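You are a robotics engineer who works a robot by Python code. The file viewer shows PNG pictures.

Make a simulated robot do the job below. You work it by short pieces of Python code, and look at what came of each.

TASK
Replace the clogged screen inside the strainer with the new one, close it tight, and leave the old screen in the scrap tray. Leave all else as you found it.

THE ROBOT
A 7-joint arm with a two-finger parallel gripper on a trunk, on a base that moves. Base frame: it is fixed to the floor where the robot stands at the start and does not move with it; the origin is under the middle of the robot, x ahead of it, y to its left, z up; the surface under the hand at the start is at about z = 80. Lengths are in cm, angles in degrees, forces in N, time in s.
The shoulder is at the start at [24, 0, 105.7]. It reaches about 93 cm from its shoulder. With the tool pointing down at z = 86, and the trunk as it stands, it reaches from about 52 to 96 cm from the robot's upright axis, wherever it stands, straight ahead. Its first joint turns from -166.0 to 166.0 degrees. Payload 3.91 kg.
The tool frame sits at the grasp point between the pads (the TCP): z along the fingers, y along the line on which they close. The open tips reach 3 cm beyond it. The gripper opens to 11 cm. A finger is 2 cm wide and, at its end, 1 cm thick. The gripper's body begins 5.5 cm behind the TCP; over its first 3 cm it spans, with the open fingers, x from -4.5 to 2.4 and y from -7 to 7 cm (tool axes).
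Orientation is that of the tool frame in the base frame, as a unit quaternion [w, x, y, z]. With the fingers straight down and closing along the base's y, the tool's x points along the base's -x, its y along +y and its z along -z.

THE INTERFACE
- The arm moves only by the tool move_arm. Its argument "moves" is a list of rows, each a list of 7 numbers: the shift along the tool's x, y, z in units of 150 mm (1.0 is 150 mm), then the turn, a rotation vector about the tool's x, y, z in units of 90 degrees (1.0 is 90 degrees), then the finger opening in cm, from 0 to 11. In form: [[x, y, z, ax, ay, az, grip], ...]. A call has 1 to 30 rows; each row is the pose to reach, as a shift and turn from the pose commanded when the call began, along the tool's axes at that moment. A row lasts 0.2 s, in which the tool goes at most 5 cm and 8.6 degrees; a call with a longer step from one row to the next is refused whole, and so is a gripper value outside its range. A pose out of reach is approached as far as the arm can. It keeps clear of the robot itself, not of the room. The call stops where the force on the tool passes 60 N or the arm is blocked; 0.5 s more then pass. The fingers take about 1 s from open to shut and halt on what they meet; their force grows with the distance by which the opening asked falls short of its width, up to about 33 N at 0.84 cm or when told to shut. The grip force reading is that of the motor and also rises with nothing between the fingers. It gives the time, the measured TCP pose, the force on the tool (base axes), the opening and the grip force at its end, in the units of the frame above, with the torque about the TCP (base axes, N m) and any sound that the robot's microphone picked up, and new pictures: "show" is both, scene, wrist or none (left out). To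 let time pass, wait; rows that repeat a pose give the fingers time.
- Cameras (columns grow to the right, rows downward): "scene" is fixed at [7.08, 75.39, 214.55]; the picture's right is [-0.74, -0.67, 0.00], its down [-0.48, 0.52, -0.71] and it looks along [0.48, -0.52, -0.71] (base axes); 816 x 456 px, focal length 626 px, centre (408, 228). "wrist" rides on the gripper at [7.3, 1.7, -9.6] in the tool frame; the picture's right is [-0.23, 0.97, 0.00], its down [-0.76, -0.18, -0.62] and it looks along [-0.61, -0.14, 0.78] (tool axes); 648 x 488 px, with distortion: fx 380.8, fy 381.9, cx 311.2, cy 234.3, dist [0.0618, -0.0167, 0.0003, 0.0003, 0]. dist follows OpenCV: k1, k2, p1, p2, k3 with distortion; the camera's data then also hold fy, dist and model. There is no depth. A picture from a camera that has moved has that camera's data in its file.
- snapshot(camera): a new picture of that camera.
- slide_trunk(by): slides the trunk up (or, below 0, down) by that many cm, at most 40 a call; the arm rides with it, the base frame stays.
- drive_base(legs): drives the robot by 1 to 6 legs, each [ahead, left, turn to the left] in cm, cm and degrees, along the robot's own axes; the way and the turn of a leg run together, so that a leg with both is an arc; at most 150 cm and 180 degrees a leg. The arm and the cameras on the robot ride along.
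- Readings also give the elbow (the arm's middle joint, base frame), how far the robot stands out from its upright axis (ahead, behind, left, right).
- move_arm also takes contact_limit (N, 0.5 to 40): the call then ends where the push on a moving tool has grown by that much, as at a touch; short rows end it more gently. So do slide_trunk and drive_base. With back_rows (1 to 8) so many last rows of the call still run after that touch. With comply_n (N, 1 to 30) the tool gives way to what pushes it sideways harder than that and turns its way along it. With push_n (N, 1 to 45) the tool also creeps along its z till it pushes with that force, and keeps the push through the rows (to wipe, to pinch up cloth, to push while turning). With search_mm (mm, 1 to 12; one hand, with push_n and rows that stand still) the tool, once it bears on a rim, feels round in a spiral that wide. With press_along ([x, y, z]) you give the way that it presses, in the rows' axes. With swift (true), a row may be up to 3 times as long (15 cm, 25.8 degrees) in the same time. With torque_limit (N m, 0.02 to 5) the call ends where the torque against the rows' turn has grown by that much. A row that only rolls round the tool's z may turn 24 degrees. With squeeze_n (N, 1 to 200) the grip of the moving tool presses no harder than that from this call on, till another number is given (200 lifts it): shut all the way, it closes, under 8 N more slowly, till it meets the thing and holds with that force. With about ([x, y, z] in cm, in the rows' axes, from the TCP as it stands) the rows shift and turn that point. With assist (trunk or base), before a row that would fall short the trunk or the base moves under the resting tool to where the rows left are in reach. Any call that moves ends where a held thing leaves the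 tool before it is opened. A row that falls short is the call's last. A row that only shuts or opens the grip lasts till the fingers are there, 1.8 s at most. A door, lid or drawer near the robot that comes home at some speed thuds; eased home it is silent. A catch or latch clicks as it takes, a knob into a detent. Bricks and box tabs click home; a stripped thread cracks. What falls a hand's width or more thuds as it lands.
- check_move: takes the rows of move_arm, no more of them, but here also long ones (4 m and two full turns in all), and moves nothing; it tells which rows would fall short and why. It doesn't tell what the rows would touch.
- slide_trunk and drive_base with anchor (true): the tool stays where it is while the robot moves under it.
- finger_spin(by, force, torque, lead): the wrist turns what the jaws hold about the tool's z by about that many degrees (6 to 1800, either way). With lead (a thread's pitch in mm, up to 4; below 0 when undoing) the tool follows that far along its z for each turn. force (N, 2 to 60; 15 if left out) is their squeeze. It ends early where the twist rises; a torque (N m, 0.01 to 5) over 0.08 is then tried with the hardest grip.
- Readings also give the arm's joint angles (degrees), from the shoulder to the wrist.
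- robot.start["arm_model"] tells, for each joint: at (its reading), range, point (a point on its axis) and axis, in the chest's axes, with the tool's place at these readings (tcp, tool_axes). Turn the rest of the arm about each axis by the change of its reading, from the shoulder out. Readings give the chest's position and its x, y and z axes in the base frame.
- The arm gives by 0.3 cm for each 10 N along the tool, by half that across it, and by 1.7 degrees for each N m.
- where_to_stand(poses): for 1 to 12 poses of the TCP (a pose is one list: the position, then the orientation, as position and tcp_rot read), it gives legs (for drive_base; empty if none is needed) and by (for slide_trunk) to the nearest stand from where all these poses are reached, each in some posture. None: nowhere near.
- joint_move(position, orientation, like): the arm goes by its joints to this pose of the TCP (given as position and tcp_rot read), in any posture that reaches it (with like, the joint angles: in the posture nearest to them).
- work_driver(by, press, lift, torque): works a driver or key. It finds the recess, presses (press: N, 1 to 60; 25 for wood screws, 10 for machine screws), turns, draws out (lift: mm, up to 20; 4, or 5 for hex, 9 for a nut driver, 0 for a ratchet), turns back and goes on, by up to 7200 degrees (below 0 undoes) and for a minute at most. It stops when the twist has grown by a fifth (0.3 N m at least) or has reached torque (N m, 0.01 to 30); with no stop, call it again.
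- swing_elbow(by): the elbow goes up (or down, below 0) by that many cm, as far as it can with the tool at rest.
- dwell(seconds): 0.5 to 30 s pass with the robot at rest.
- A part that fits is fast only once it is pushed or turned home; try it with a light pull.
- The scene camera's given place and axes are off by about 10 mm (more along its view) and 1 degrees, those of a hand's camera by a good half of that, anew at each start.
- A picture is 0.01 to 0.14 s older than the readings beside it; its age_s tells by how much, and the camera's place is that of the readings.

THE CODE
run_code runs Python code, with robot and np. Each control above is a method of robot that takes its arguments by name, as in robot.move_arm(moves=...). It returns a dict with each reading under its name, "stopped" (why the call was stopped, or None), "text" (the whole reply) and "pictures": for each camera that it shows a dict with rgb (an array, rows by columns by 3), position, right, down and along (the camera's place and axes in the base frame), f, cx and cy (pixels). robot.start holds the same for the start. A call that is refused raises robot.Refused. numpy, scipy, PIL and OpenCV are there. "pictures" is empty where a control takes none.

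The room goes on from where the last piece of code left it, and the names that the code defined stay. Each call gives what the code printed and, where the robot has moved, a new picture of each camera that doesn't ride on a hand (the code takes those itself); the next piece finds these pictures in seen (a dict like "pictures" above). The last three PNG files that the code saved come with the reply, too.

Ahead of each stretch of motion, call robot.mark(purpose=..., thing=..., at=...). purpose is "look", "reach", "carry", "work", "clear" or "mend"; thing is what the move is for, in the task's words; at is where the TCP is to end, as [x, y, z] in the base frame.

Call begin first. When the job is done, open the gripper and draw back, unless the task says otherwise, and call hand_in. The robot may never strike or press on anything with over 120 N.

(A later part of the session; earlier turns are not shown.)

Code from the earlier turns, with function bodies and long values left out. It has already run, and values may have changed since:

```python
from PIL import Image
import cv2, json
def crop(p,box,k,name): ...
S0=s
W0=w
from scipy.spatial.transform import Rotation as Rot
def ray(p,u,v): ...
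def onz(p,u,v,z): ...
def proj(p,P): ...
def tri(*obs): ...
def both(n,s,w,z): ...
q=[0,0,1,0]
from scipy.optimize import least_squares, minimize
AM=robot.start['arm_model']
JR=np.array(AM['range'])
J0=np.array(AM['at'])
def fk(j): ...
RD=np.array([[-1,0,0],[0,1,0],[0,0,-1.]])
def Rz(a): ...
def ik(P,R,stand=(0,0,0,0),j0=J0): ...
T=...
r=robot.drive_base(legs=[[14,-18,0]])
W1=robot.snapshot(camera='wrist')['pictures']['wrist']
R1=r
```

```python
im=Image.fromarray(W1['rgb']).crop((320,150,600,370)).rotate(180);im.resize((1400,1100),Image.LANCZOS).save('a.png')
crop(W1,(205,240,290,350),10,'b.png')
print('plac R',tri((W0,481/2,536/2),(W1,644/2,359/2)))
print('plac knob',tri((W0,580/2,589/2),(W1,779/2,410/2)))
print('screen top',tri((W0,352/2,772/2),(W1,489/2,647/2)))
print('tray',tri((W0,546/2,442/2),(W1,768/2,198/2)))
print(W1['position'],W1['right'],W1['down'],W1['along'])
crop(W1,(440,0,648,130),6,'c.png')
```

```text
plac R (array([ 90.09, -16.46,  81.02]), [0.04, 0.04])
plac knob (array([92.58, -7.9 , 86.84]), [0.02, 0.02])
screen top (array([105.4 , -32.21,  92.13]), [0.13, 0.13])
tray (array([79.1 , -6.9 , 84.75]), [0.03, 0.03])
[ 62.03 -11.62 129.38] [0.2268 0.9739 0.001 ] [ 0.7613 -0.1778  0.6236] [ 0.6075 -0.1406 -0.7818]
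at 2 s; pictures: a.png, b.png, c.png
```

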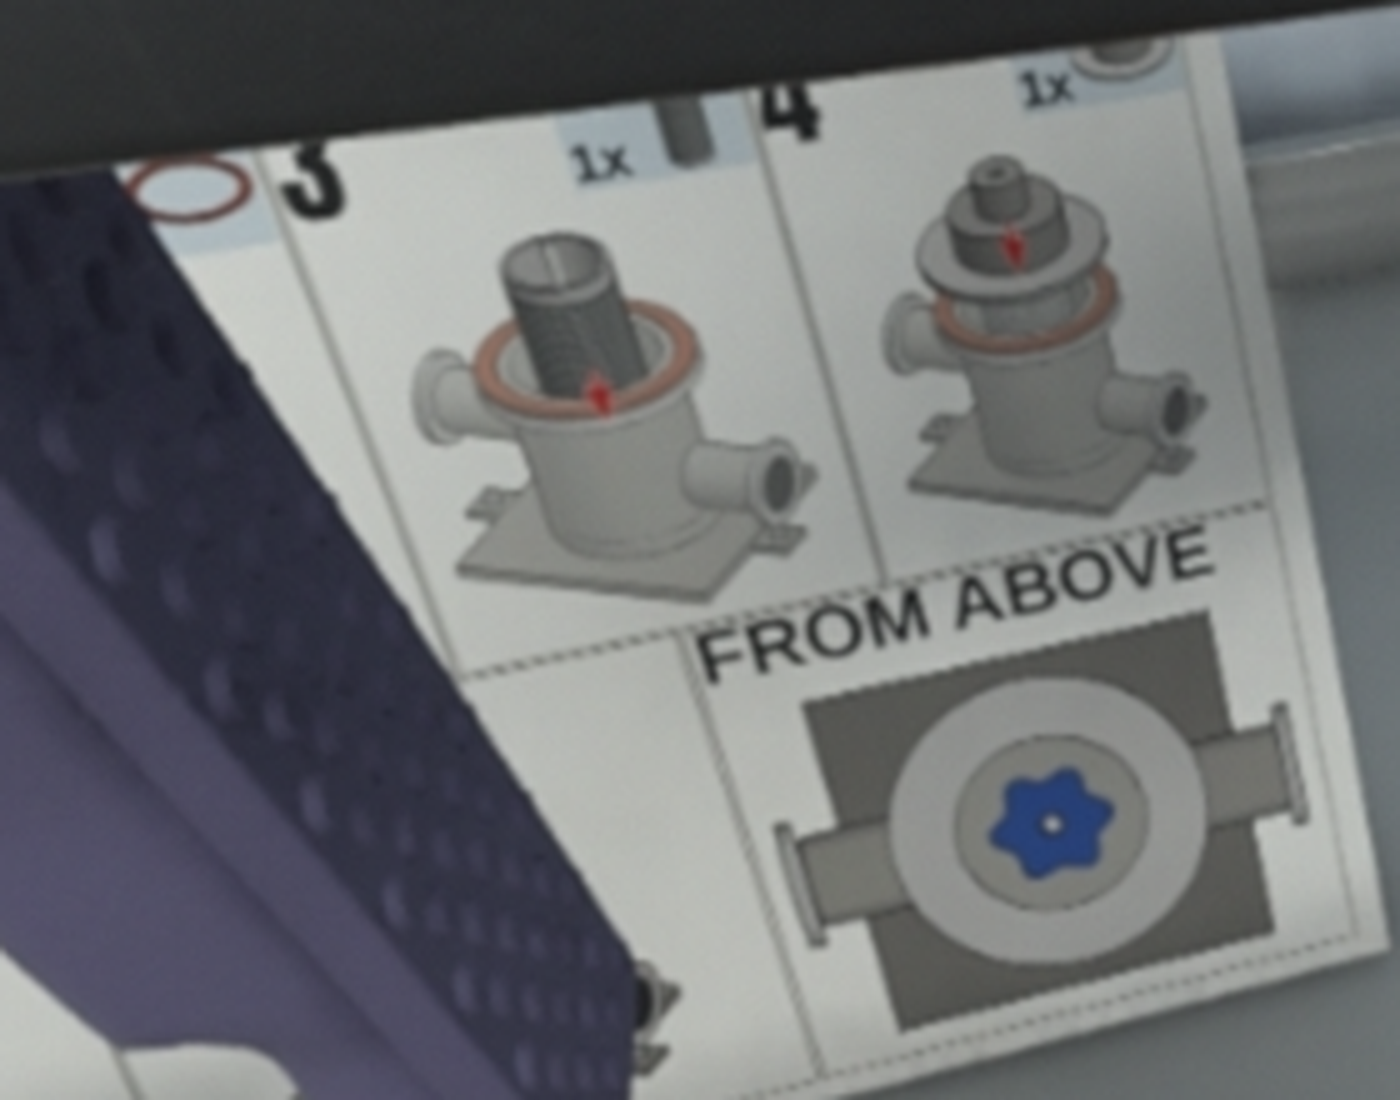

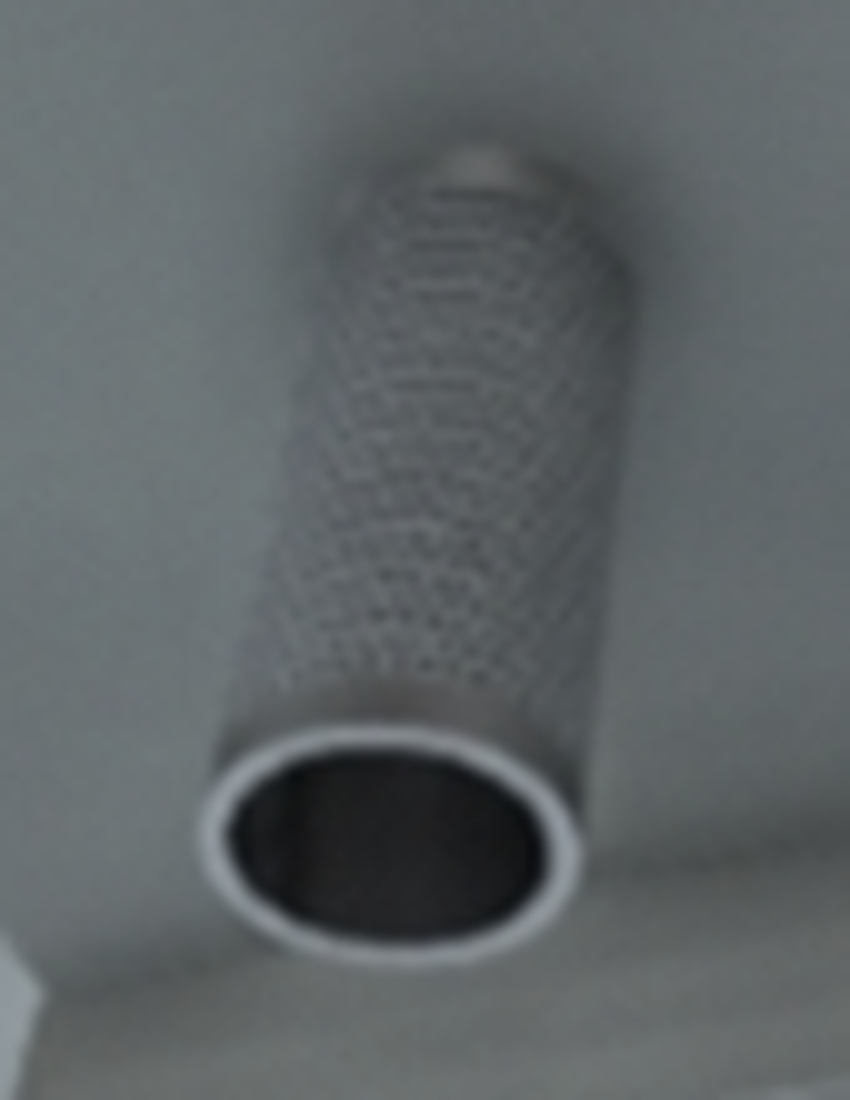

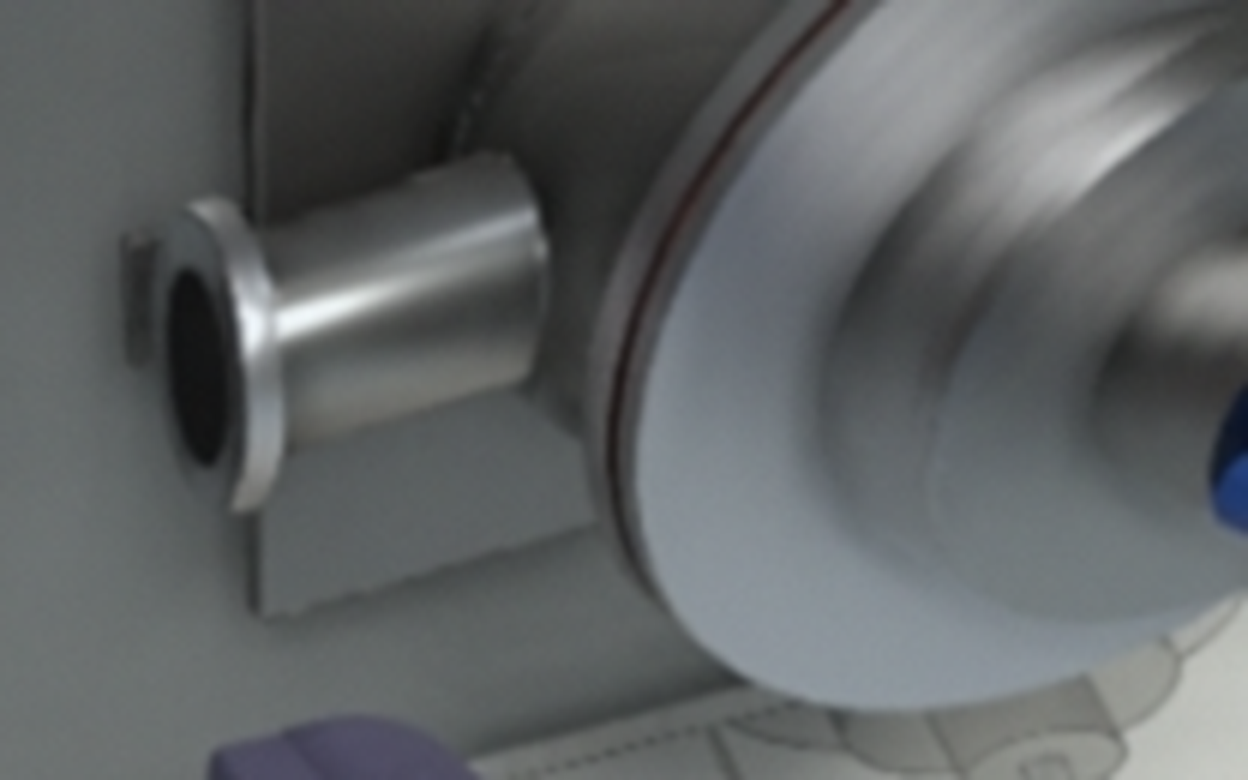

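```python
def px(pts,o,k): return np.array(pts,float)/k+np.array(o)
def fitcirc(obs,x0,fix={}):
    idx=[i for i in range(4) if i not in fix]
    def full(v):
        x=np.array(x0,float);x[idx]=v
        for i,a in fix.items():x[i]=a
        return x
    def f(v):
        x=full(v);return np.array([np.linalg.norm(onz(p,u,w,x[2])[:2]-x[:2])-x[3] for p,pts in obs for u,w in pts])
    s=least_squares(f,np.array(x0,float)[idx]);return full(s.x).round(3),round(float(np.sqrt(np.mean(s.fun**2))),3)
c0=px([(650,490),(918,695),(287,790),(400,950),(800,522),(450,548),(340,650),(880,810)],(320,90),6)
c1=px([(637,460),(700,645),(900,710),(1100,675),(700,235),(800,85),(660,330)],(440,0),6)
print(fitcirc([(W0,c0),(W1,c1)],[77,12,92,6]))
d0=px([(660,697),(828,820),(435,870),(520,740),(780,730),(480,965)],(320,90),6)
d1=px([(932,440),(980,565),(1100,620),(980,305)],(440,0),6)
print(fitcirc([(W0,d0),(W1,d1)],[77,12,95,4]))
for z in(100,100.5,101,101.5):print(onz(W0,320+700/6,90+1041/6,z))
print('placard top',[onz(S0,230+765/6,150+72/6,z).round(1) for z in(100,102,104)],[onz(S0,230+60/6,150+595/6,z).round(1) for z in(100,102,104)])
def q2R(q): return Rot.from_quat([q[1],q[2],q[3],q[0]]).as_matrix()
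def R2q(R): q=Rot.from_matrix(R).as_quat();return [q[3],q[0],q[1],q[2]]
def Ry_(yaw): return Rz(yaw)@RD
def yawof(R): return np.degrees(np.arctan2(-R[1,0],-R[0,0]))
last=R1
def rows_for(poses,base=None):
    P0,R0=base if base else (np.array(last['position']),q2R(last['tcp_rot']))
    return [list(np.r_[R0.T@(np.array(P)-P0)/15,Rot.from_matrix(R0.T@R).as_rotvec()/(np.pi/2),g].astype(float)) for P,R,g in poses]
def path(wps,R1_,g1,g0=None,step=3.5,dstep=7,rad=4,rspan=(0,1),gspan=(0,1),base=None):
    """rounded polyline with eased speed"""
    P0,R0=base if base else (np.array(last['position']),q2R(last['tcp_rot']))
    if g0 is None:g0=g1
    W=[P0]+[np.array(w,float) for w in wps];pts=[W[0]]
    rads=rad if hasattr(rad,'__len__') else [rad]*len(W)
    for i in range(1,len(W)-1):
        a,b=W[i-1]-W[i],W[i+1]-W[i];la,lb=np.linalg.norm(a),np.linalg.norm(b)
        r_=rads[i-1];ra,rb=r_ if hasattr(r_,'__len__') else (r_,r_)
        A=W[i]+a/la*min(ra,la*(.95 if i==1 else .5));B=W[i]+b/lb*min(rb,lb*(.95 if i==len(W)-2 else .5))
        for t in np.linspace(0,1,15):pts.append((1-t)**2*A+2*t*(1-t)*W[i]+t*t*B)
    pts.append(W[-1]);pts=np.array(pts);s=np.r_[0,np.cumsum(np.linalg.norm(np.diff(pts,axis=0),axis=1)+1e-9)]
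    rv=Rot.from_matrix(R0.T@R1_).as_rotvec();ang=np.degrees(np.linalg.norm(rv))
    need=max(s[-1]/step,ang/dstep/(rspan[1]-rspan[0]))
    for n in range(1,31):
        w=np.minimum(1,np.minimum(np.arange(1,n+1),np.arange(n,0,-1))/2.5)
        if w.sum()>=need:break
    ts=np.cumsum(w)/w.sum();out=[]
    for t in ts:
        P=np.array([np.interp(t*s[-1],s,pts[:,k]) for k in range(3)])
        tr=np.clip((t-rspan[0])/(rspan[1]-rspan[0]),0,1);tg=np.clip((t-gspan[0])/(gspan[1]-gspan[0]),0,1)
        out.append((P,R0@Rot.from_rotvec(rv*tr).as_matrix(),g0+(g1-g0)*tg))
    return out
def brief(r):
    R=q2R(r['tcp_rot'])
    print('t',r['time'],'pos',r['position'],'yaw %.1f'%yawof(R),'zaxis',R[:,2].round(3),'F',r['force'],'T',r['ft_torque'],'gap',r['finger_gap'],'gf',r['gripper_force'],'J',r['joint angles'],'stop',r['stopped'])
    skip=('time','position','tcp_rot','force:','ft_torque','finger_gap','gripper_force','joint angles','elbow','trunk travel','robot x','stands out','chest')
    for l in r['text'].split('\n'):
        if not l.startswith(skip):print('   >',l)
def mv(poses,base=None,**k):
    global last
    last=robot.move_arm(moves=rows_for(poses,base),**k);brief(last);return last
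def chk(poses): print(robot.check_move(moves=rows_for(poses))['text'])
def snap(n=4):
    ps=[robot.snapshot(camera='wrist')['pictures']['wrist'] for i in range(n)]
    p=dict(ps[-1]);p['rgb']=np.mean([q['rgb'].astype(float) for q in ps],0).round().astype(np.uint8)
    p['P']=np.array(last['position']);p['R']=q2R(last['tcp_rot']);p['gap']=last['finger_gap'];return p
W0.update(P=np.array(robot.start['position']),R=q2R(robot.start['tcp_rot']),gap=10.96)
W1.update(P=np.array(R1['position']),R=q2R(R1['tcp_rot']),gap=10.96)
# knob lobes
for uv in px([(848,1005),(785,1105),(640,1135),(560,1062),(625,965),(768,937)],(320,90),6):
    d=onz(W0,*uv,100.7)-onz(W0,320+700/6,90+1041/6,100.7);print(np.linalg.norm(d).round(2),np.degrees(np.arctan2(d[1],d[0])).round(0))
chk(path([[76.9,12.5,112],[76.9,12.5,108]],RD,8,11))
```

```text
(array([76.788, 12.472, 92.917,  5.972]), 0.064)
(array([76.52 , 12.297, 96.155,  3.537]), 0.059)
[ 77.71432597  12.59608318 100.        ]
[ 77.21051738  12.48477447 100.5       ]
[ 76.70670879  12.37346576 101.        ]
[ 76.2029002   12.26215705 101.5       ]
placard top [array([113.7, -19.5, 100. ]), array([111.8, -17.8, 102. ]), array([109.9, -16.2, 104. ])] [array([110.6,  24.5, 100. ]), array([108.8,  25.4, 102. ]), array([107. ,  26.3, 104. ])]
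2.43 97.0
2.32 36.0
2.33 -28.0
2.33 -91.0
2.32 -151.0
2.4 152.0
every row is in reach
at 2 s; pictures: scene
```

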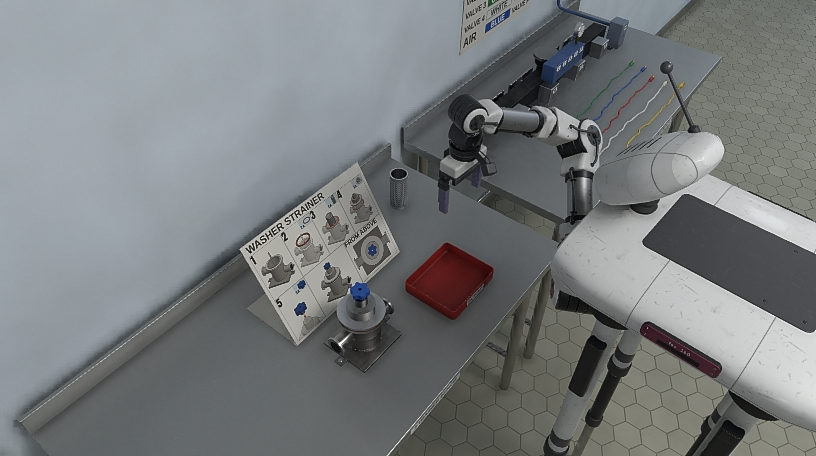

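```python
robot.mark(purpose='reach',thing='strainer knob',at=[76.7,12.4,102])
mv(path([[76.7,12.4,112],[76.7,12.4,107.5]],Ry_(-28),7.5,11,rad=[(10,4)]))
W2=snap();crop(W2,(0,0,648,488),2,'a.png')
```

```text
t 4.7 pos [76.96, 12.37, 107.68] yaw -27.9 zaxis [ 0.003 -0.003 -1.   ] F [-0.1, 0.5, -0.8] T [0.0, 0.03, 0.0] gap 7.48 gf 0.0 J [13.9, 112.9, -77.0, 94.1, -65.9, 100.5, -66.8] stop None
   > joints allow a turn about the tool's z of: [240.0, -110.0]
at 5 s; pictures: scene, a.png
```

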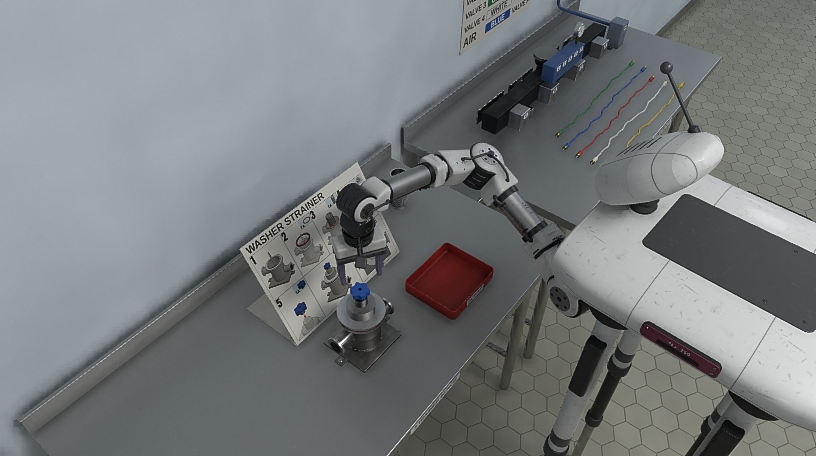

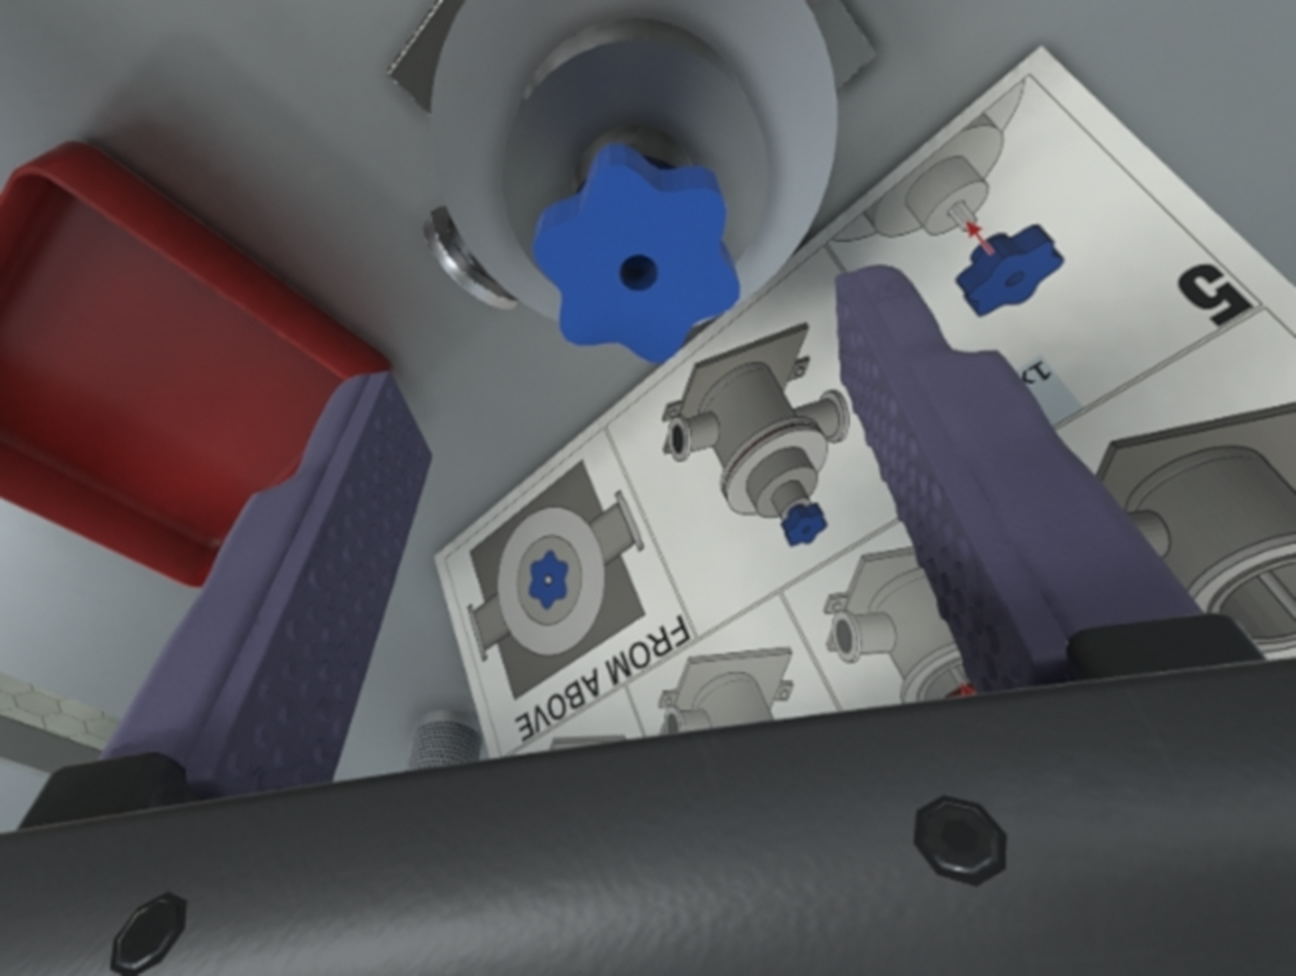

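```python
def tiles(items,name,h=30,k=8,cols=3):
    n=len(items);rows=(n+cols-1)//cols;S=2*h*k
    out=Image.new('RGB',(S*cols,S*rows))
    for i,(p,u,v) in enumerate(items):
        im=Image.fromarray(p['rgb']).crop((u-h,v-h,u+h,v+h)).resize((S,S),Image.BICUBIC)
        a=np.array(im).astype(float);lo,hi=np.percentile(a,[.5,99.5]);a=np.clip((a-lo)/(hi-lo),0,1)*255
        out.paste(Image.fromarray(a.astype(np.uint8)),((i%cols)*S,(i//cols)*S))
    out.save(name)
tiles([(W0,160,215),(W0,480,150),(W0,436,263),(W2,205,205),(W2,425,160),(W2,319,136)],'a.png',h=40,k=6)
crop(W2,(200,0,440,200),6,'b.png')
for i in range(3):
    r=robot.snapshot(camera='wrist');print(r['text'][:300],r['pictures']['wrist']['position'])
for p in(W0,W1,W2):
    print(p['R'].T@(p['position']-p['P']),p['R'].T@p['right'],p['R'].T@p['along'])
    print(proj(p,[p['P']+p['R']@np.array([sx,sy*p['gap']/2,3]) for sy in(-1,1) for sx in(1,-1)]).round(1).tolist())
print(last['text'])
```

```text
taken [ 71.27  17.18 117.11]
taken [ 71.27  17.18 117.11]
taken [ 71.27  17.18 117.11]
[ 7.48684502  1.58497685 -9.47      ] [-0.23034674  0.97314125 -0.0012    ] [-0.60691579 -0.14271412  0.7818    ]
[[170.2, 193.3], [192.4, 233.3], [466.1, 129.8], [465.0, 179.9]]
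[ 7.32366139  1.59930732 -9.46      ] [-0.23069377  0.97298501 -0.001     ] [-0.60693274 -0.14302887  0.7818    ]
[[168.0, 190.0], [190.5, 230.4], [466.0, 125.4], [464.9, 176.3]]
[ 7.23827715  1.57844532 -9.46324227] [-0.22906186  0.9733979   0.0020492 ] [-0.60404788 -0.14373451  0.7837858 ]
[[211.6, 179.9], [230.8, 221.9], [414.5, 136.4], [417.8, 185.5]]
time: 4.7
position: [76.96, 12.37, 107.68]
tcp_rot: [0.002, 0.241, 0.97, -0.001]
force: [-0.1, 0.5, -0.8]
ft_torque: [0.0, 0.03, 0.0]
finger_gap: 7.48
gripper_force: 0.0
joint angles: [13.9, 112.9, -77.0, 94.1, -65.9, 100.5, -66.8]
elbow: [70.7, -22.33, 120.73]
joints allow a turn about the tool's z of: [240.0, -110.0]
trunk travel left (down, up): [-57.2, 11.0]
robot x, y, heading: [13.79, -17.82, 0.1]
stands out: [67.7, 34.0, 37.7, 34.0]
chest position: [28.03, -17.83, 105.57]
chest axes: [[1.0, 0.0019, 0.0], [-0.0019, 1.0, 0.0], [0.0, 0.0, 1.0]]
at 5 s; pictures: a.png, b.png
```

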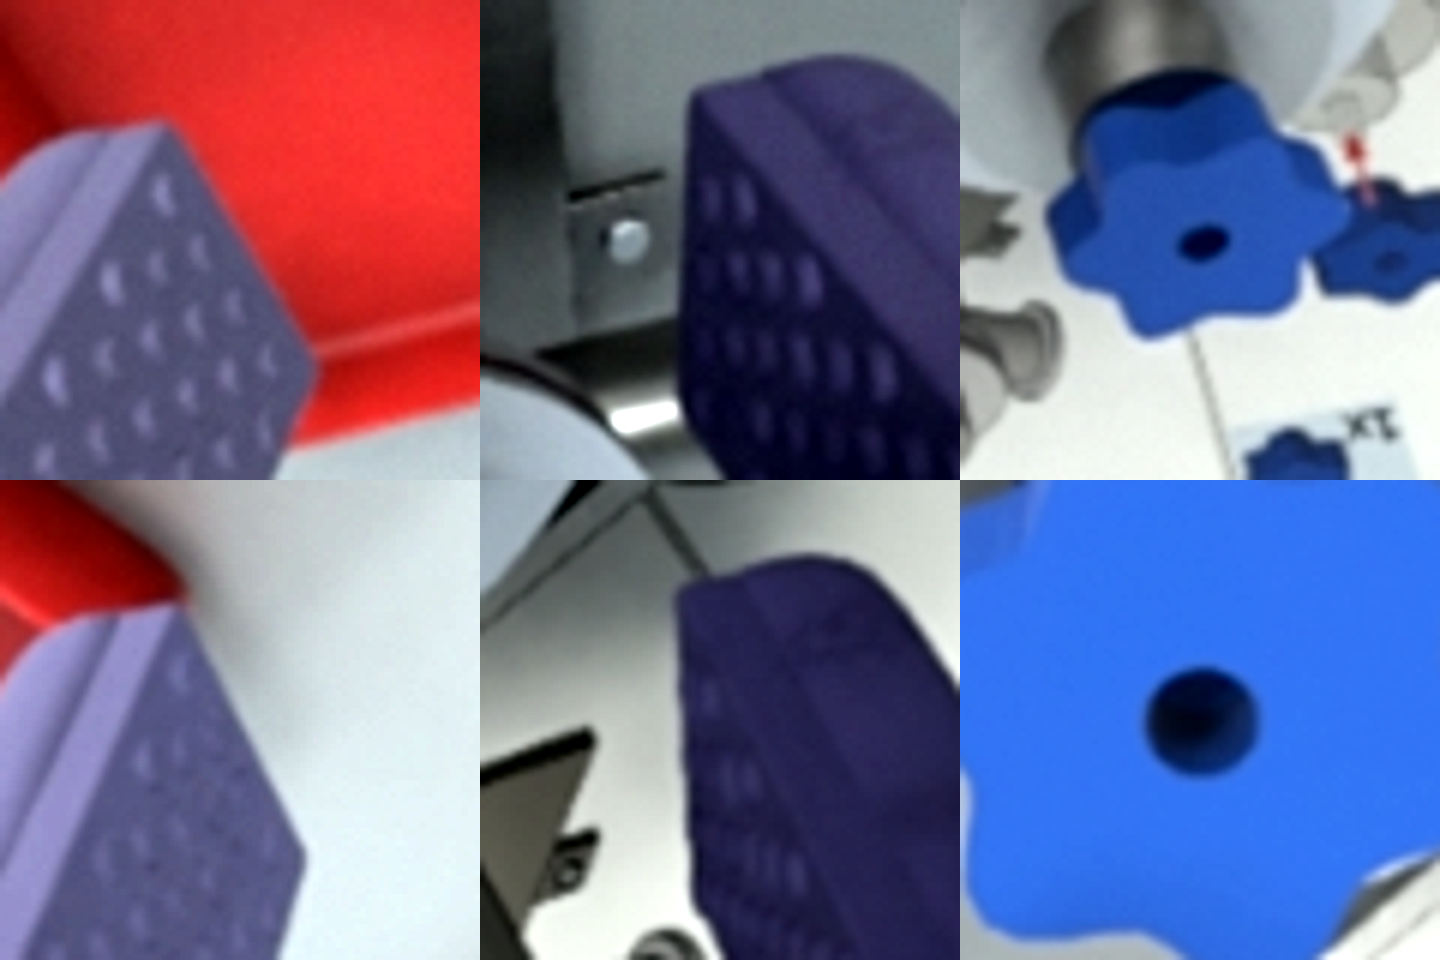

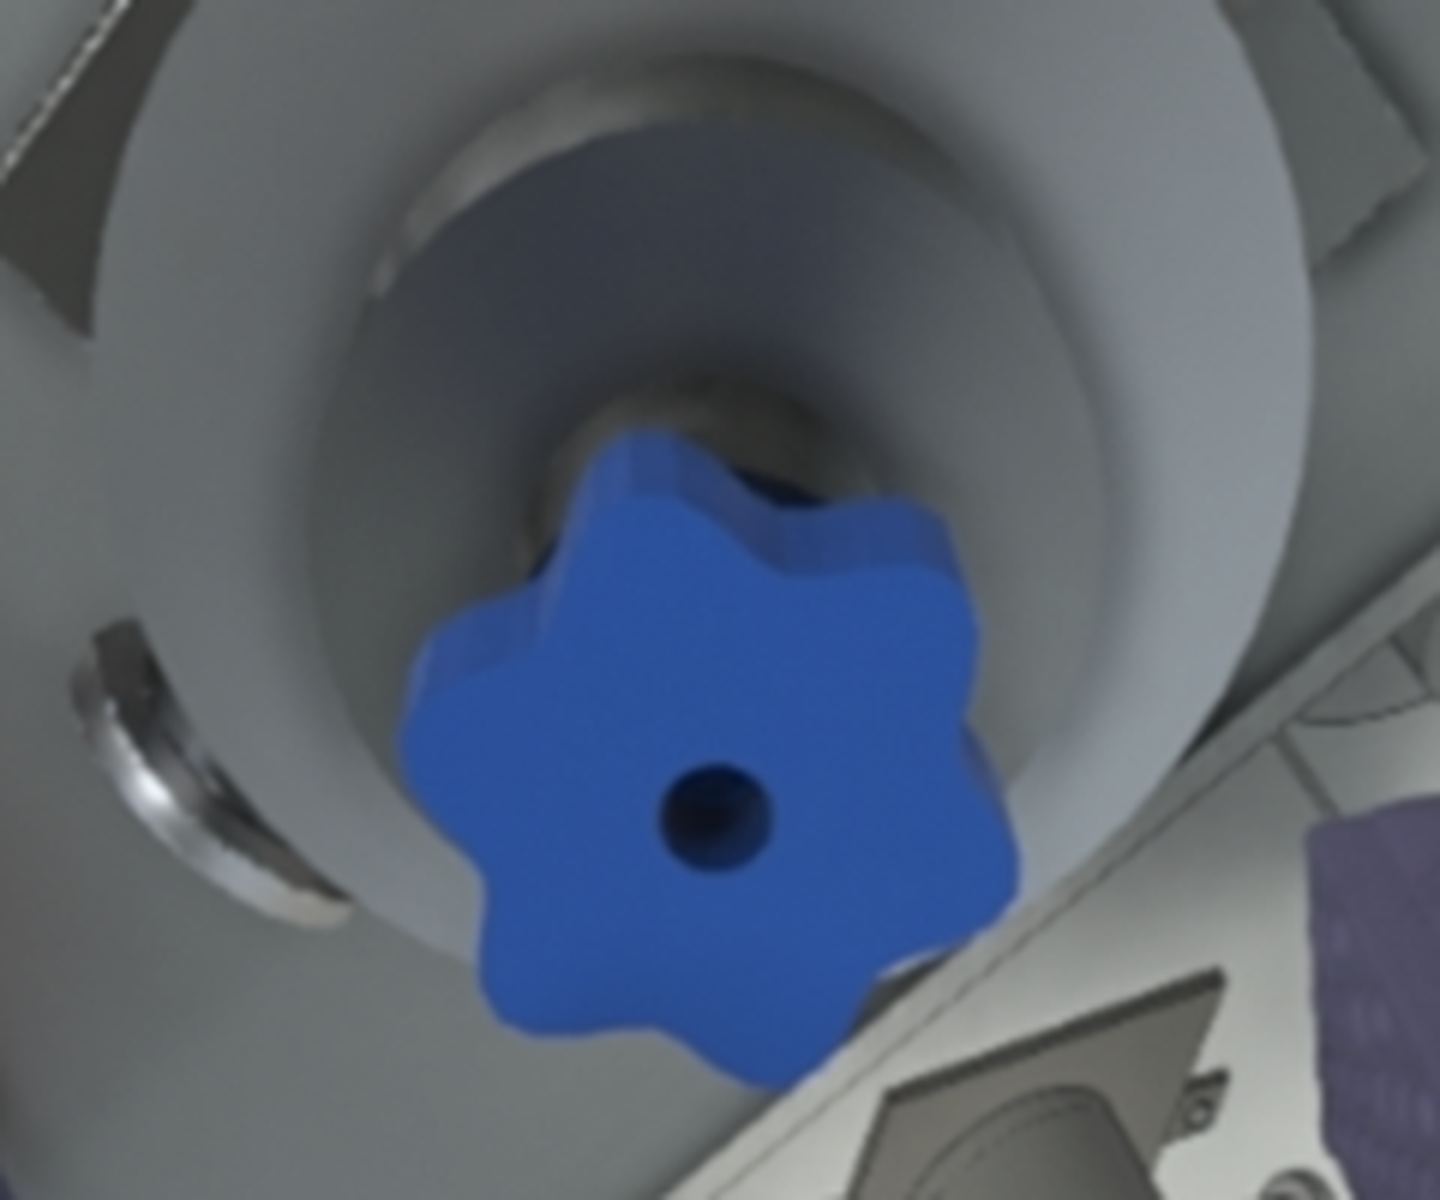

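```python
def Cm(p): return Rot.from_matrix(np.stack([p['right'],p['down'],p['along']],1)).as_matrix()
RCT=Rot.from_matrix([p['R'].T@Cm(p) for p in(W0,W1,W2)]).mean().as_matrix();TCT=np.array([7.32,1.66,-9.56])
print(RCT.T.round(4))
def toolof(p):
    R=Cm(p)@RCT.T;return np.array(p['position'])-R@TCT,R
def cal(p,c=None):
    if c is None:c=CAL
    P,R=toolof(p);C=R@Rot.from_rotvec(np.radians(c[3:6])).as_matrix()@RCT
    q=dict(p);q.update(position=P+R@(TCT+c[:3]),right=C[:,0],down=C[:,1],along=C[:,2],TP=P,TR=R);return q
F={'knob':[(W0,396+243.5/6,223+242/6),(W2,200+716.5/6,818/6)],
'placR':[(W0,481/2,536/2),(W1,644/2,359/2),(W2,434/2,555/2)],
'placK':[(W0,580/2,589/2),(W1,779/2,410/2),(W2,548/2,580/2)],
'placL':[(W0,985/2,420/2),(W2,1042/2,45/2)],
'sq1':[(W0,515/2,544/2),(W1,691/2,367/2),(W2,470/2,551/2)],
'sq2':[(W0,632/2,519/2),(W1,840/2,328/2),(W2,582/2,460/2)],
'sq3':[(W0,653/2,641/2),(W1,879/2,458/2),(W2,647/2,613/2)],
'sq4':[(W0,526/2,661/2),(W1,716/2,495/2),(W2,514/2,698/2)],
'plate2':[(W0,320+106/6,90+292/6),(W2,388/2,72/2)]}
tips=[(W0,1,-1,120+168/6,175+120/6),(W0,-1,-1,120+322/6,175+370/6),(W0,1,1,440+208/6,110+92/6),(W0,-1,1,440+198/6,110+410/6),
(W2,1,-1,165+186/6,165+121/6),(W2,-1,-1,165+308/6,165+376/6),(W2,1,1,385+194/6,120+108/6),(W2,-1,1,385+212/6,120+420/6)]
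def bundle(F,tips,wt=1.):
    names=list(F);X0=np.concatenate([tri(*F[n])[0] for n in names])
    def f(v):
        c=v[:6];hw,dg,dz=v[6:9];X=v[9:].reshape(-1,3);r=[];cache={}
        def g(p):
            if id(p) not in cache:cache[id(p)]=cal(p,c)
            return cache[id(p)]
        for n,x in zip(names,X):
            for p,u,w in F[n]:r+=list((proj(g(p),x)[0]-[u,w])/.5)
        for p,sx,sy,u,w in tips:
            q=g(p);r+=list((proj(q,q['TP']+q['TR']@np.array([sx*(1+hw),sy*(p['gap']/2+dg),3+dz]))[0]-[u,w])/.7*wt)
        return np.r_[r,c[:3]/.5,c[3:]/.6,hw/.1,dg/.05,dz/.08]
    s=least_squares(f,np.r_[np.zeros(9),X0]);sd=np.sqrt(np.diag(np.linalg.inv(s.jac.T@s.jac)))
    print('cal',s.x[:9].round(3),'sd',sd[:9].round(2),'rms',np.sqrt(np.mean(s.fun**2)).round(2))
    for n,x,e in zip(names,s.x[9:].reshape(-1,3),sd[9:].reshape(-1,3)):print('  ',n,x.round(2),e.round(2))
    print(s.fun.round(1))
    return s.x[:6]
bundle(F,tips,0.001)
CAL=bundle(F,tips)
print(toolof(W2))
```

```text
[[-0.23    0.9732 -0.    ]
 [-0.7615 -0.18   -0.6227]
 [-0.606  -0.1432  0.7825]]
cal [-0.296 -0.626  0.004 -0.726 -0.078 -0.264 -0.     0.    -0.   ] sd [0.22 0.27 0.5  0.24 0.21 0.16 0.1  0.05 0.08] rms 0.6
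   knob [ 77.01  12.2  101.14] [0.24 0.18 0.52]
   placR [ 90.63 -16.35  80.75] [0.17 0.19 0.56]
   placK [93.22 -7.82 86.53] [0.18 0.18 0.54]
   placL [87.69 25.54 81.28] [0.27 0.19 0.66]
   sq1 [ 91.17 -13.16  82.11] [0.17 0.19 0.55]
   sq2 [90.38 -2.69 82.39] [0.2  0.19 0.54]
   sq3 [95.41 -2.38 90.82] [0.19 0.17 0.53]
   sq4 [ 96.14 -13.    90.53] [0.17 0.17 0.54]
   plate2 [70.59  4.63 81.45] [0.23 0.18 0.54]
[-0.6  0.8  0.1 -0.4 -0.8  0.1  0.5  0.4  0.  -0.5  0.5  0.3 -0.3  0.1
 -0.2 -0.3  0.1 -0.1 -0.   0.1  0.7  1.1 -0.6 -0.4 -0.2 -0.5  0.8  0.1
 -0.4 -0.1 -0.2  0.   0.2 -3.3  0.5  1.1 -0.   1.4  0.3  0.3 -0.4 -0.8
  0.3  0.4  0.2 -0.2 -0.   0.1  0.  -0.   0.  -0.   0.  -0.   0.  -0.
  0.  -0.   0.  -0.   0.  -0.   0.  -0.  -0.6 -1.3  0.  -1.2 -0.1 -0.4
 -0.   0.  -0. ]
cal [-0.485 -0.02   1.205 -0.237 -0.383 -0.084 -0.038  0.017 -0.031] sd [0.06 0.03 0.11 0.11 0.12 0.06 0.01 0.03 0.08] rms 0.82
   knob [77.46 12.47 99.98] [0.06 0.05 0.17]
   placR [ 90.93 -16.23  80.01] [0.1  0.11 0.19]
   placK [93.54 -7.69 85.68] [0.09 0.09 0.17]
   placL [88.03 25.5  80.34] [0.17 0.11 0.4 ]
   sq1 [ 91.48 -13.04  81.33] [0.09 0.1  0.18]
   sq2 [90.74 -2.61 81.49] [0.09 0.09 0.19]
   sq3 [95.75 -2.23 89.89] [0.09 0.08 0.17]
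   sq4 [ 96.44 -12.83  89.71] [0.09 0.09 0.16]
   plate2 [71.02  4.74 80.42] [0.07 0.08 0.19]
[-0.9  1.3  0.1 -0.7 -0.6 -0.2  0.5  0.8 -0.2 -0.5  0.6 -0.2 -0.2  0.7
 -0.5 -0.3 -0.3  0.2  0.1 -0.1  0.9  0.7 -0.6  0.  -0.4 -0.5  0.7 -0.3
 -0.2  0.3 -0.3  0.1  0.2 -4.1  0.7  1.8 -0.3  1.4  0.6 -0.4 -0.3 -0.
 -0.1  0.4 -0.1  0.1  0.  -0.   0.7  0.4 -0.   0.5  0.6 -0.5 -0.3 -0.1
 -0.7  0.5  1.   1.3 -0.4 -0.2 -0.3 -1.8 -1.  -0.   2.4 -0.4 -0.6 -0.1
 -0.4  0.3 -0.4]
(array([ 76.97015581,  12.26402044, 107.56678415]), array([[-8.84166764e-01,  4.67171269e-01,  3.72322126e-04],
       [ 4.67168227e-01,  8.84163390e-01, -2.99130921e-03],
       [-1.72664731e-03, -2.47087911e-03, -9.99995457e-01]]))
at 5 s; pictures: none, as the robot has not moved
```

```python
F['sq2']=F['sq2'][:2]
CAL=bundle(F,tips)
w0,w1,w2=cal(W0),cal(W1),cal(W2)
c2=px([(193,0),(97,280),(135,615),(350,900),(1222,0),(1313,330),(1240,670),(1050,880)],(200,0),6)
print('flange',fitcirc([(w0,c0),(w1,c1),(w2,c2)],[77,12,92,6]))
d2=px([(700,123),(308,530),(1110,520),(385,295),(1030,270),(360,730)],(200,0),6)
print('dome',fitcirc([(w0,d0),(w1,d1),(w2,d2)],[77,12,95,4]))
K=tri((w0,*F['knob'][0][1:]),(w2,*F['knob'][1][1:]))[0];print(K)
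for uv in px([(650,495),(960,583),(1015,890),(775,1089),(497,1018),(402,720)],(200,0),6):
    d=onz(w2,*uv,K[2])-K;print(np.linalg.norm(d).round(2),np.degrees(np.arctan2(d[1],d[0])).round(0))
print('hole',np.linalg.norm(onz(w2,200+659/6,818/6,K[2])-onz(w2,200+774/6,818/6,K[2])))
def overlay(p,box,k,circs,name,gain=1):
    im=np.array(Image.fromarray(np.clip(p['rgb']*float(gain),0,255).astype(np.uint8)).crop(box).resize((int((box[2]-box[0])*k),int((box[3]-box[1])*k)),Image.BICUBIC))
    t=np.linspace(0,2*np.pi,48,endpoint=False);cols=[(255,0,0),(0,255,0),(255,255,0),(0,255,255),(255,0,255),(255,128,0),(255,255,255)]
    for i,(x,y,z,r) in enumerate(circs):
        for u,v in (proj(p,np.c_[x+r*np.cos(t),y+r*np.sin(t),z+0*t])-box[:2])*k: cv2.circle(im,(int(u),int(v)),2,cols[i%7],-1)
    Image.fromarray(im).save(name)
x,y=K[:2]
cs=[(x,y,100,2.35),(x,y,98.8,2.35),(x,y,97.6,1.5),(x,y,94.9,1.5),(x,y,94.9,3.55),(x,y,92,3.55),(x,y,92,6)]
overlay(w0,(360,150,480,290),9,cs,'a.png',1.4)
overlay(w2,(200,0,440,200),5,cs,'b.png',1.4)
crop(W2,(320,90,560,290),6,'c.png')
```

```text
cal [-0.486 -0.015  1.199 -0.219 -0.364 -0.078 -0.038  0.019 -0.031] sd [0.06 0.03 0.11 0.11 0.13 0.06 0.01 0.03 0.08] rms 0.82
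   knob [77.46 12.46 99.97] [0.06 0.05 0.17]
   placR [ 90.92 -16.25  80.  ] [0.1  0.11 0.19]
   placK [93.54 -7.7  85.66] [0.09 0.09 0.18]
   placL [88.04 25.51 80.29] [0.17 0.12 0.41]
   sq1 [ 91.48 -13.06  81.32] [0.09 0.1  0.19]
   sq2 [90.58 -2.65 81.68] [0.19 0.1  0.28]
   sq3 [95.75 -2.24 89.87] [0.09 0.08 0.17]
   sq4 [ 96.43 -12.85  89.7 ] [0.09 0.09 0.17]
   plate2 [71.01  4.74 80.4 ] [0.07 0.08 0.19]
[-0.9  1.3  0.1 -0.7 -0.5 -0.3  0.4  0.8 -0.2 -0.5  0.7 -0.2 -0.2  0.7
 -0.5 -0.3 -0.2  0.1  0.  -0.1  1.   0.7 -0.6  0.  -0.4 -0.5  0.1  0.1
 -0.1 -0.1  0.3 -4.1  0.7  1.9 -0.3  1.4  0.7 -0.4 -0.3  0.  -0.1  0.4
 -0.   0.   0.  -0.   0.7  0.4 -0.   0.5  0.5 -0.5 -0.3 -0.  -0.7  0.5
  0.9  1.3 -0.4 -0.2 -0.3 -1.8 -1.  -0.   2.4 -0.4 -0.6 -0.1 -0.4  0.4
 -0.4]
flange (array([77.375, 12.539, 92.127,  5.989]), 0.074)
dome (array([77.365, 12.517, 94.968,  3.54 ]), 0.078)
[77.45 12.48 99.95]
2.31 151.0
2.35 94.0
2.35 33.0
2.41 -29.0
2.42 -86.0
2.39 -148.0
hole 0.8529116487687258
at 5 s; pictures: a.png, b.png, c.png
```

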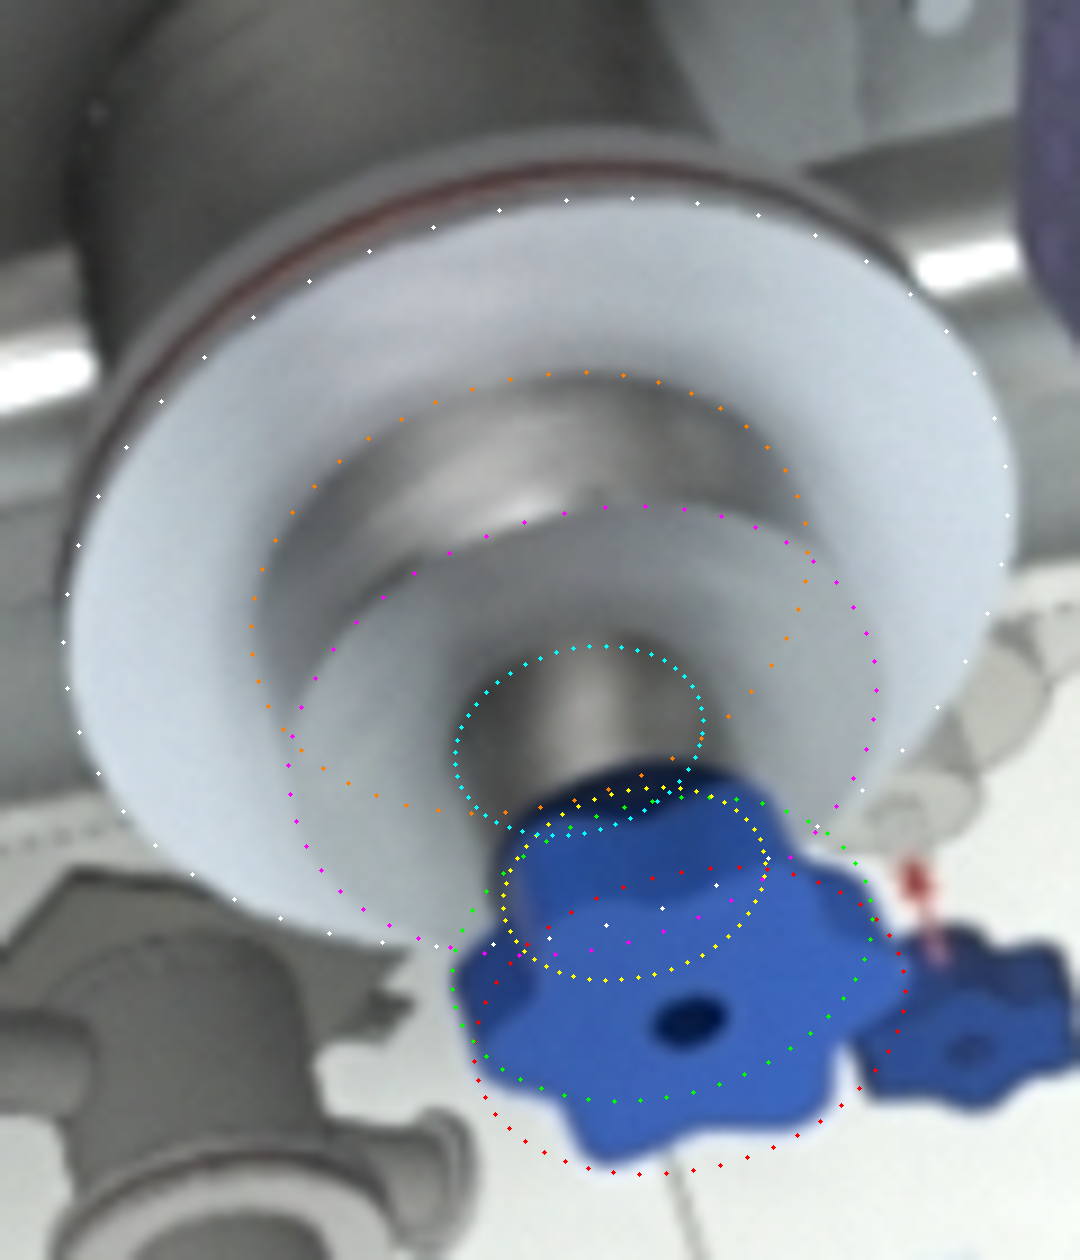

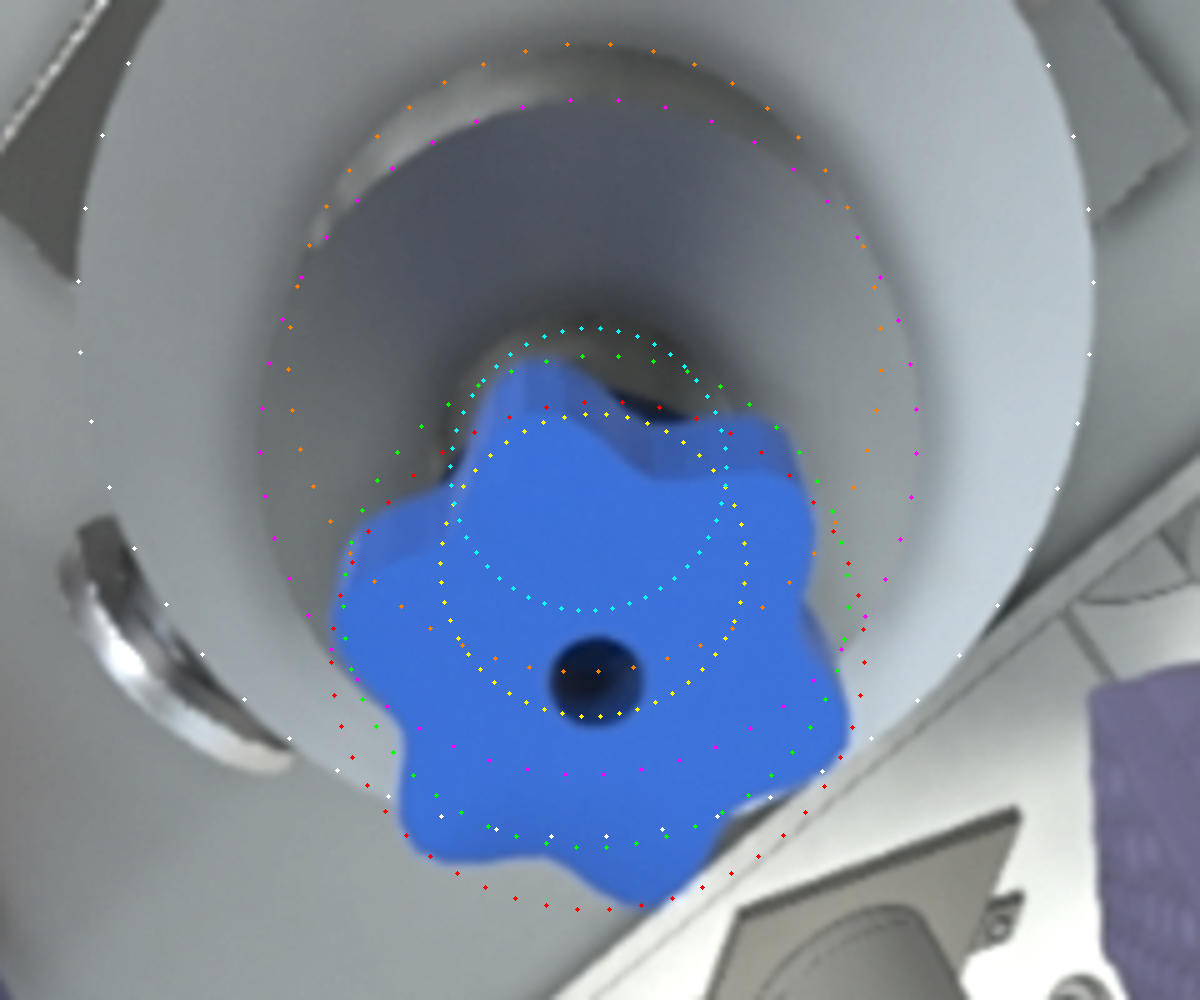

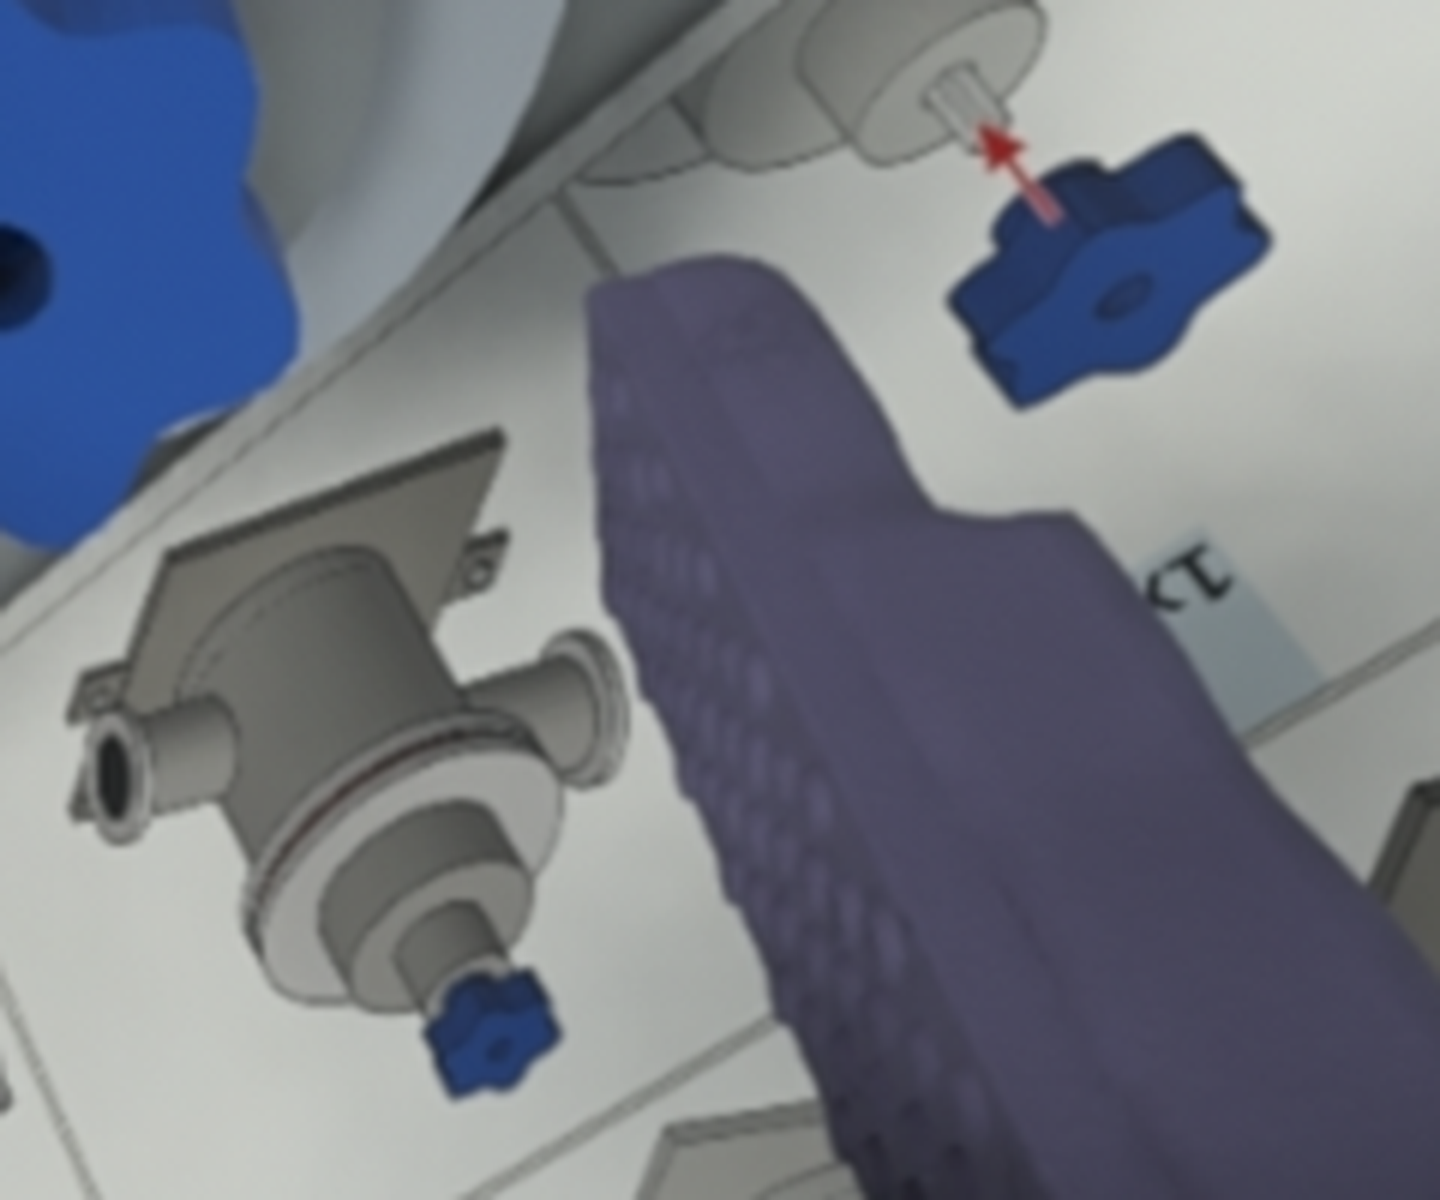

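```python
AX=np.array([77.42,12.49])
def here():
    return toolof(robot.snapshot(camera='wrist')['pictures']['wrist'])
def go(wps,yaw,g1,g0=None,extra=[],mk={},**k):
    b=here();R=Ry_(yaw) if np.isscalar(yaw) else yaw
    ps=path(wps,R,g1,g0,base=b,**k)
    ps+=[(ps[-1][0],R,g) for g in extra]
    r=mv(ps,b,**mk);show();return r
def show():
    P,R=here();print('  cam-tcp',P.round(2),'yaw %.2f'%yawof(R),R[:,2].round(4))
robot.mark(purpose='reach',thing='strainer knob',at=[*AX,101.2])
go([[*AX,104.5],[*AX,101.2]],-28,5.8,7.5,step=2)
W3=snap();w3=cal(W3)
x,y=AX
overlay(w3,(170,100,460,360),4,[(x,y,100,2.37),(x,y,100,.425),(x,y,95,3.54)],'a.png',1.4)
```

```text
t 6.4 pos [77.28, 12.46, 101.18] yaw -28.5 zaxis [-0.002  0.    -1.   ] F [0.8, 0.4, -0.5] T [0.02, 0.01, 0.01] gap 5.72 gf 0.0 J [14.7, 108.2, -81.6, 99.0, -70.6, 95.0, -64.8] stop None
   > joints allow a turn about the tool's z of: [240.0, -110.0]
  cam-tcp [ 77.33  12.3  101.06] yaw -28.38 [-1.1e-03  3.0e-04 -1.0e+00]
at 6 s; pictures: scene, a.png
```

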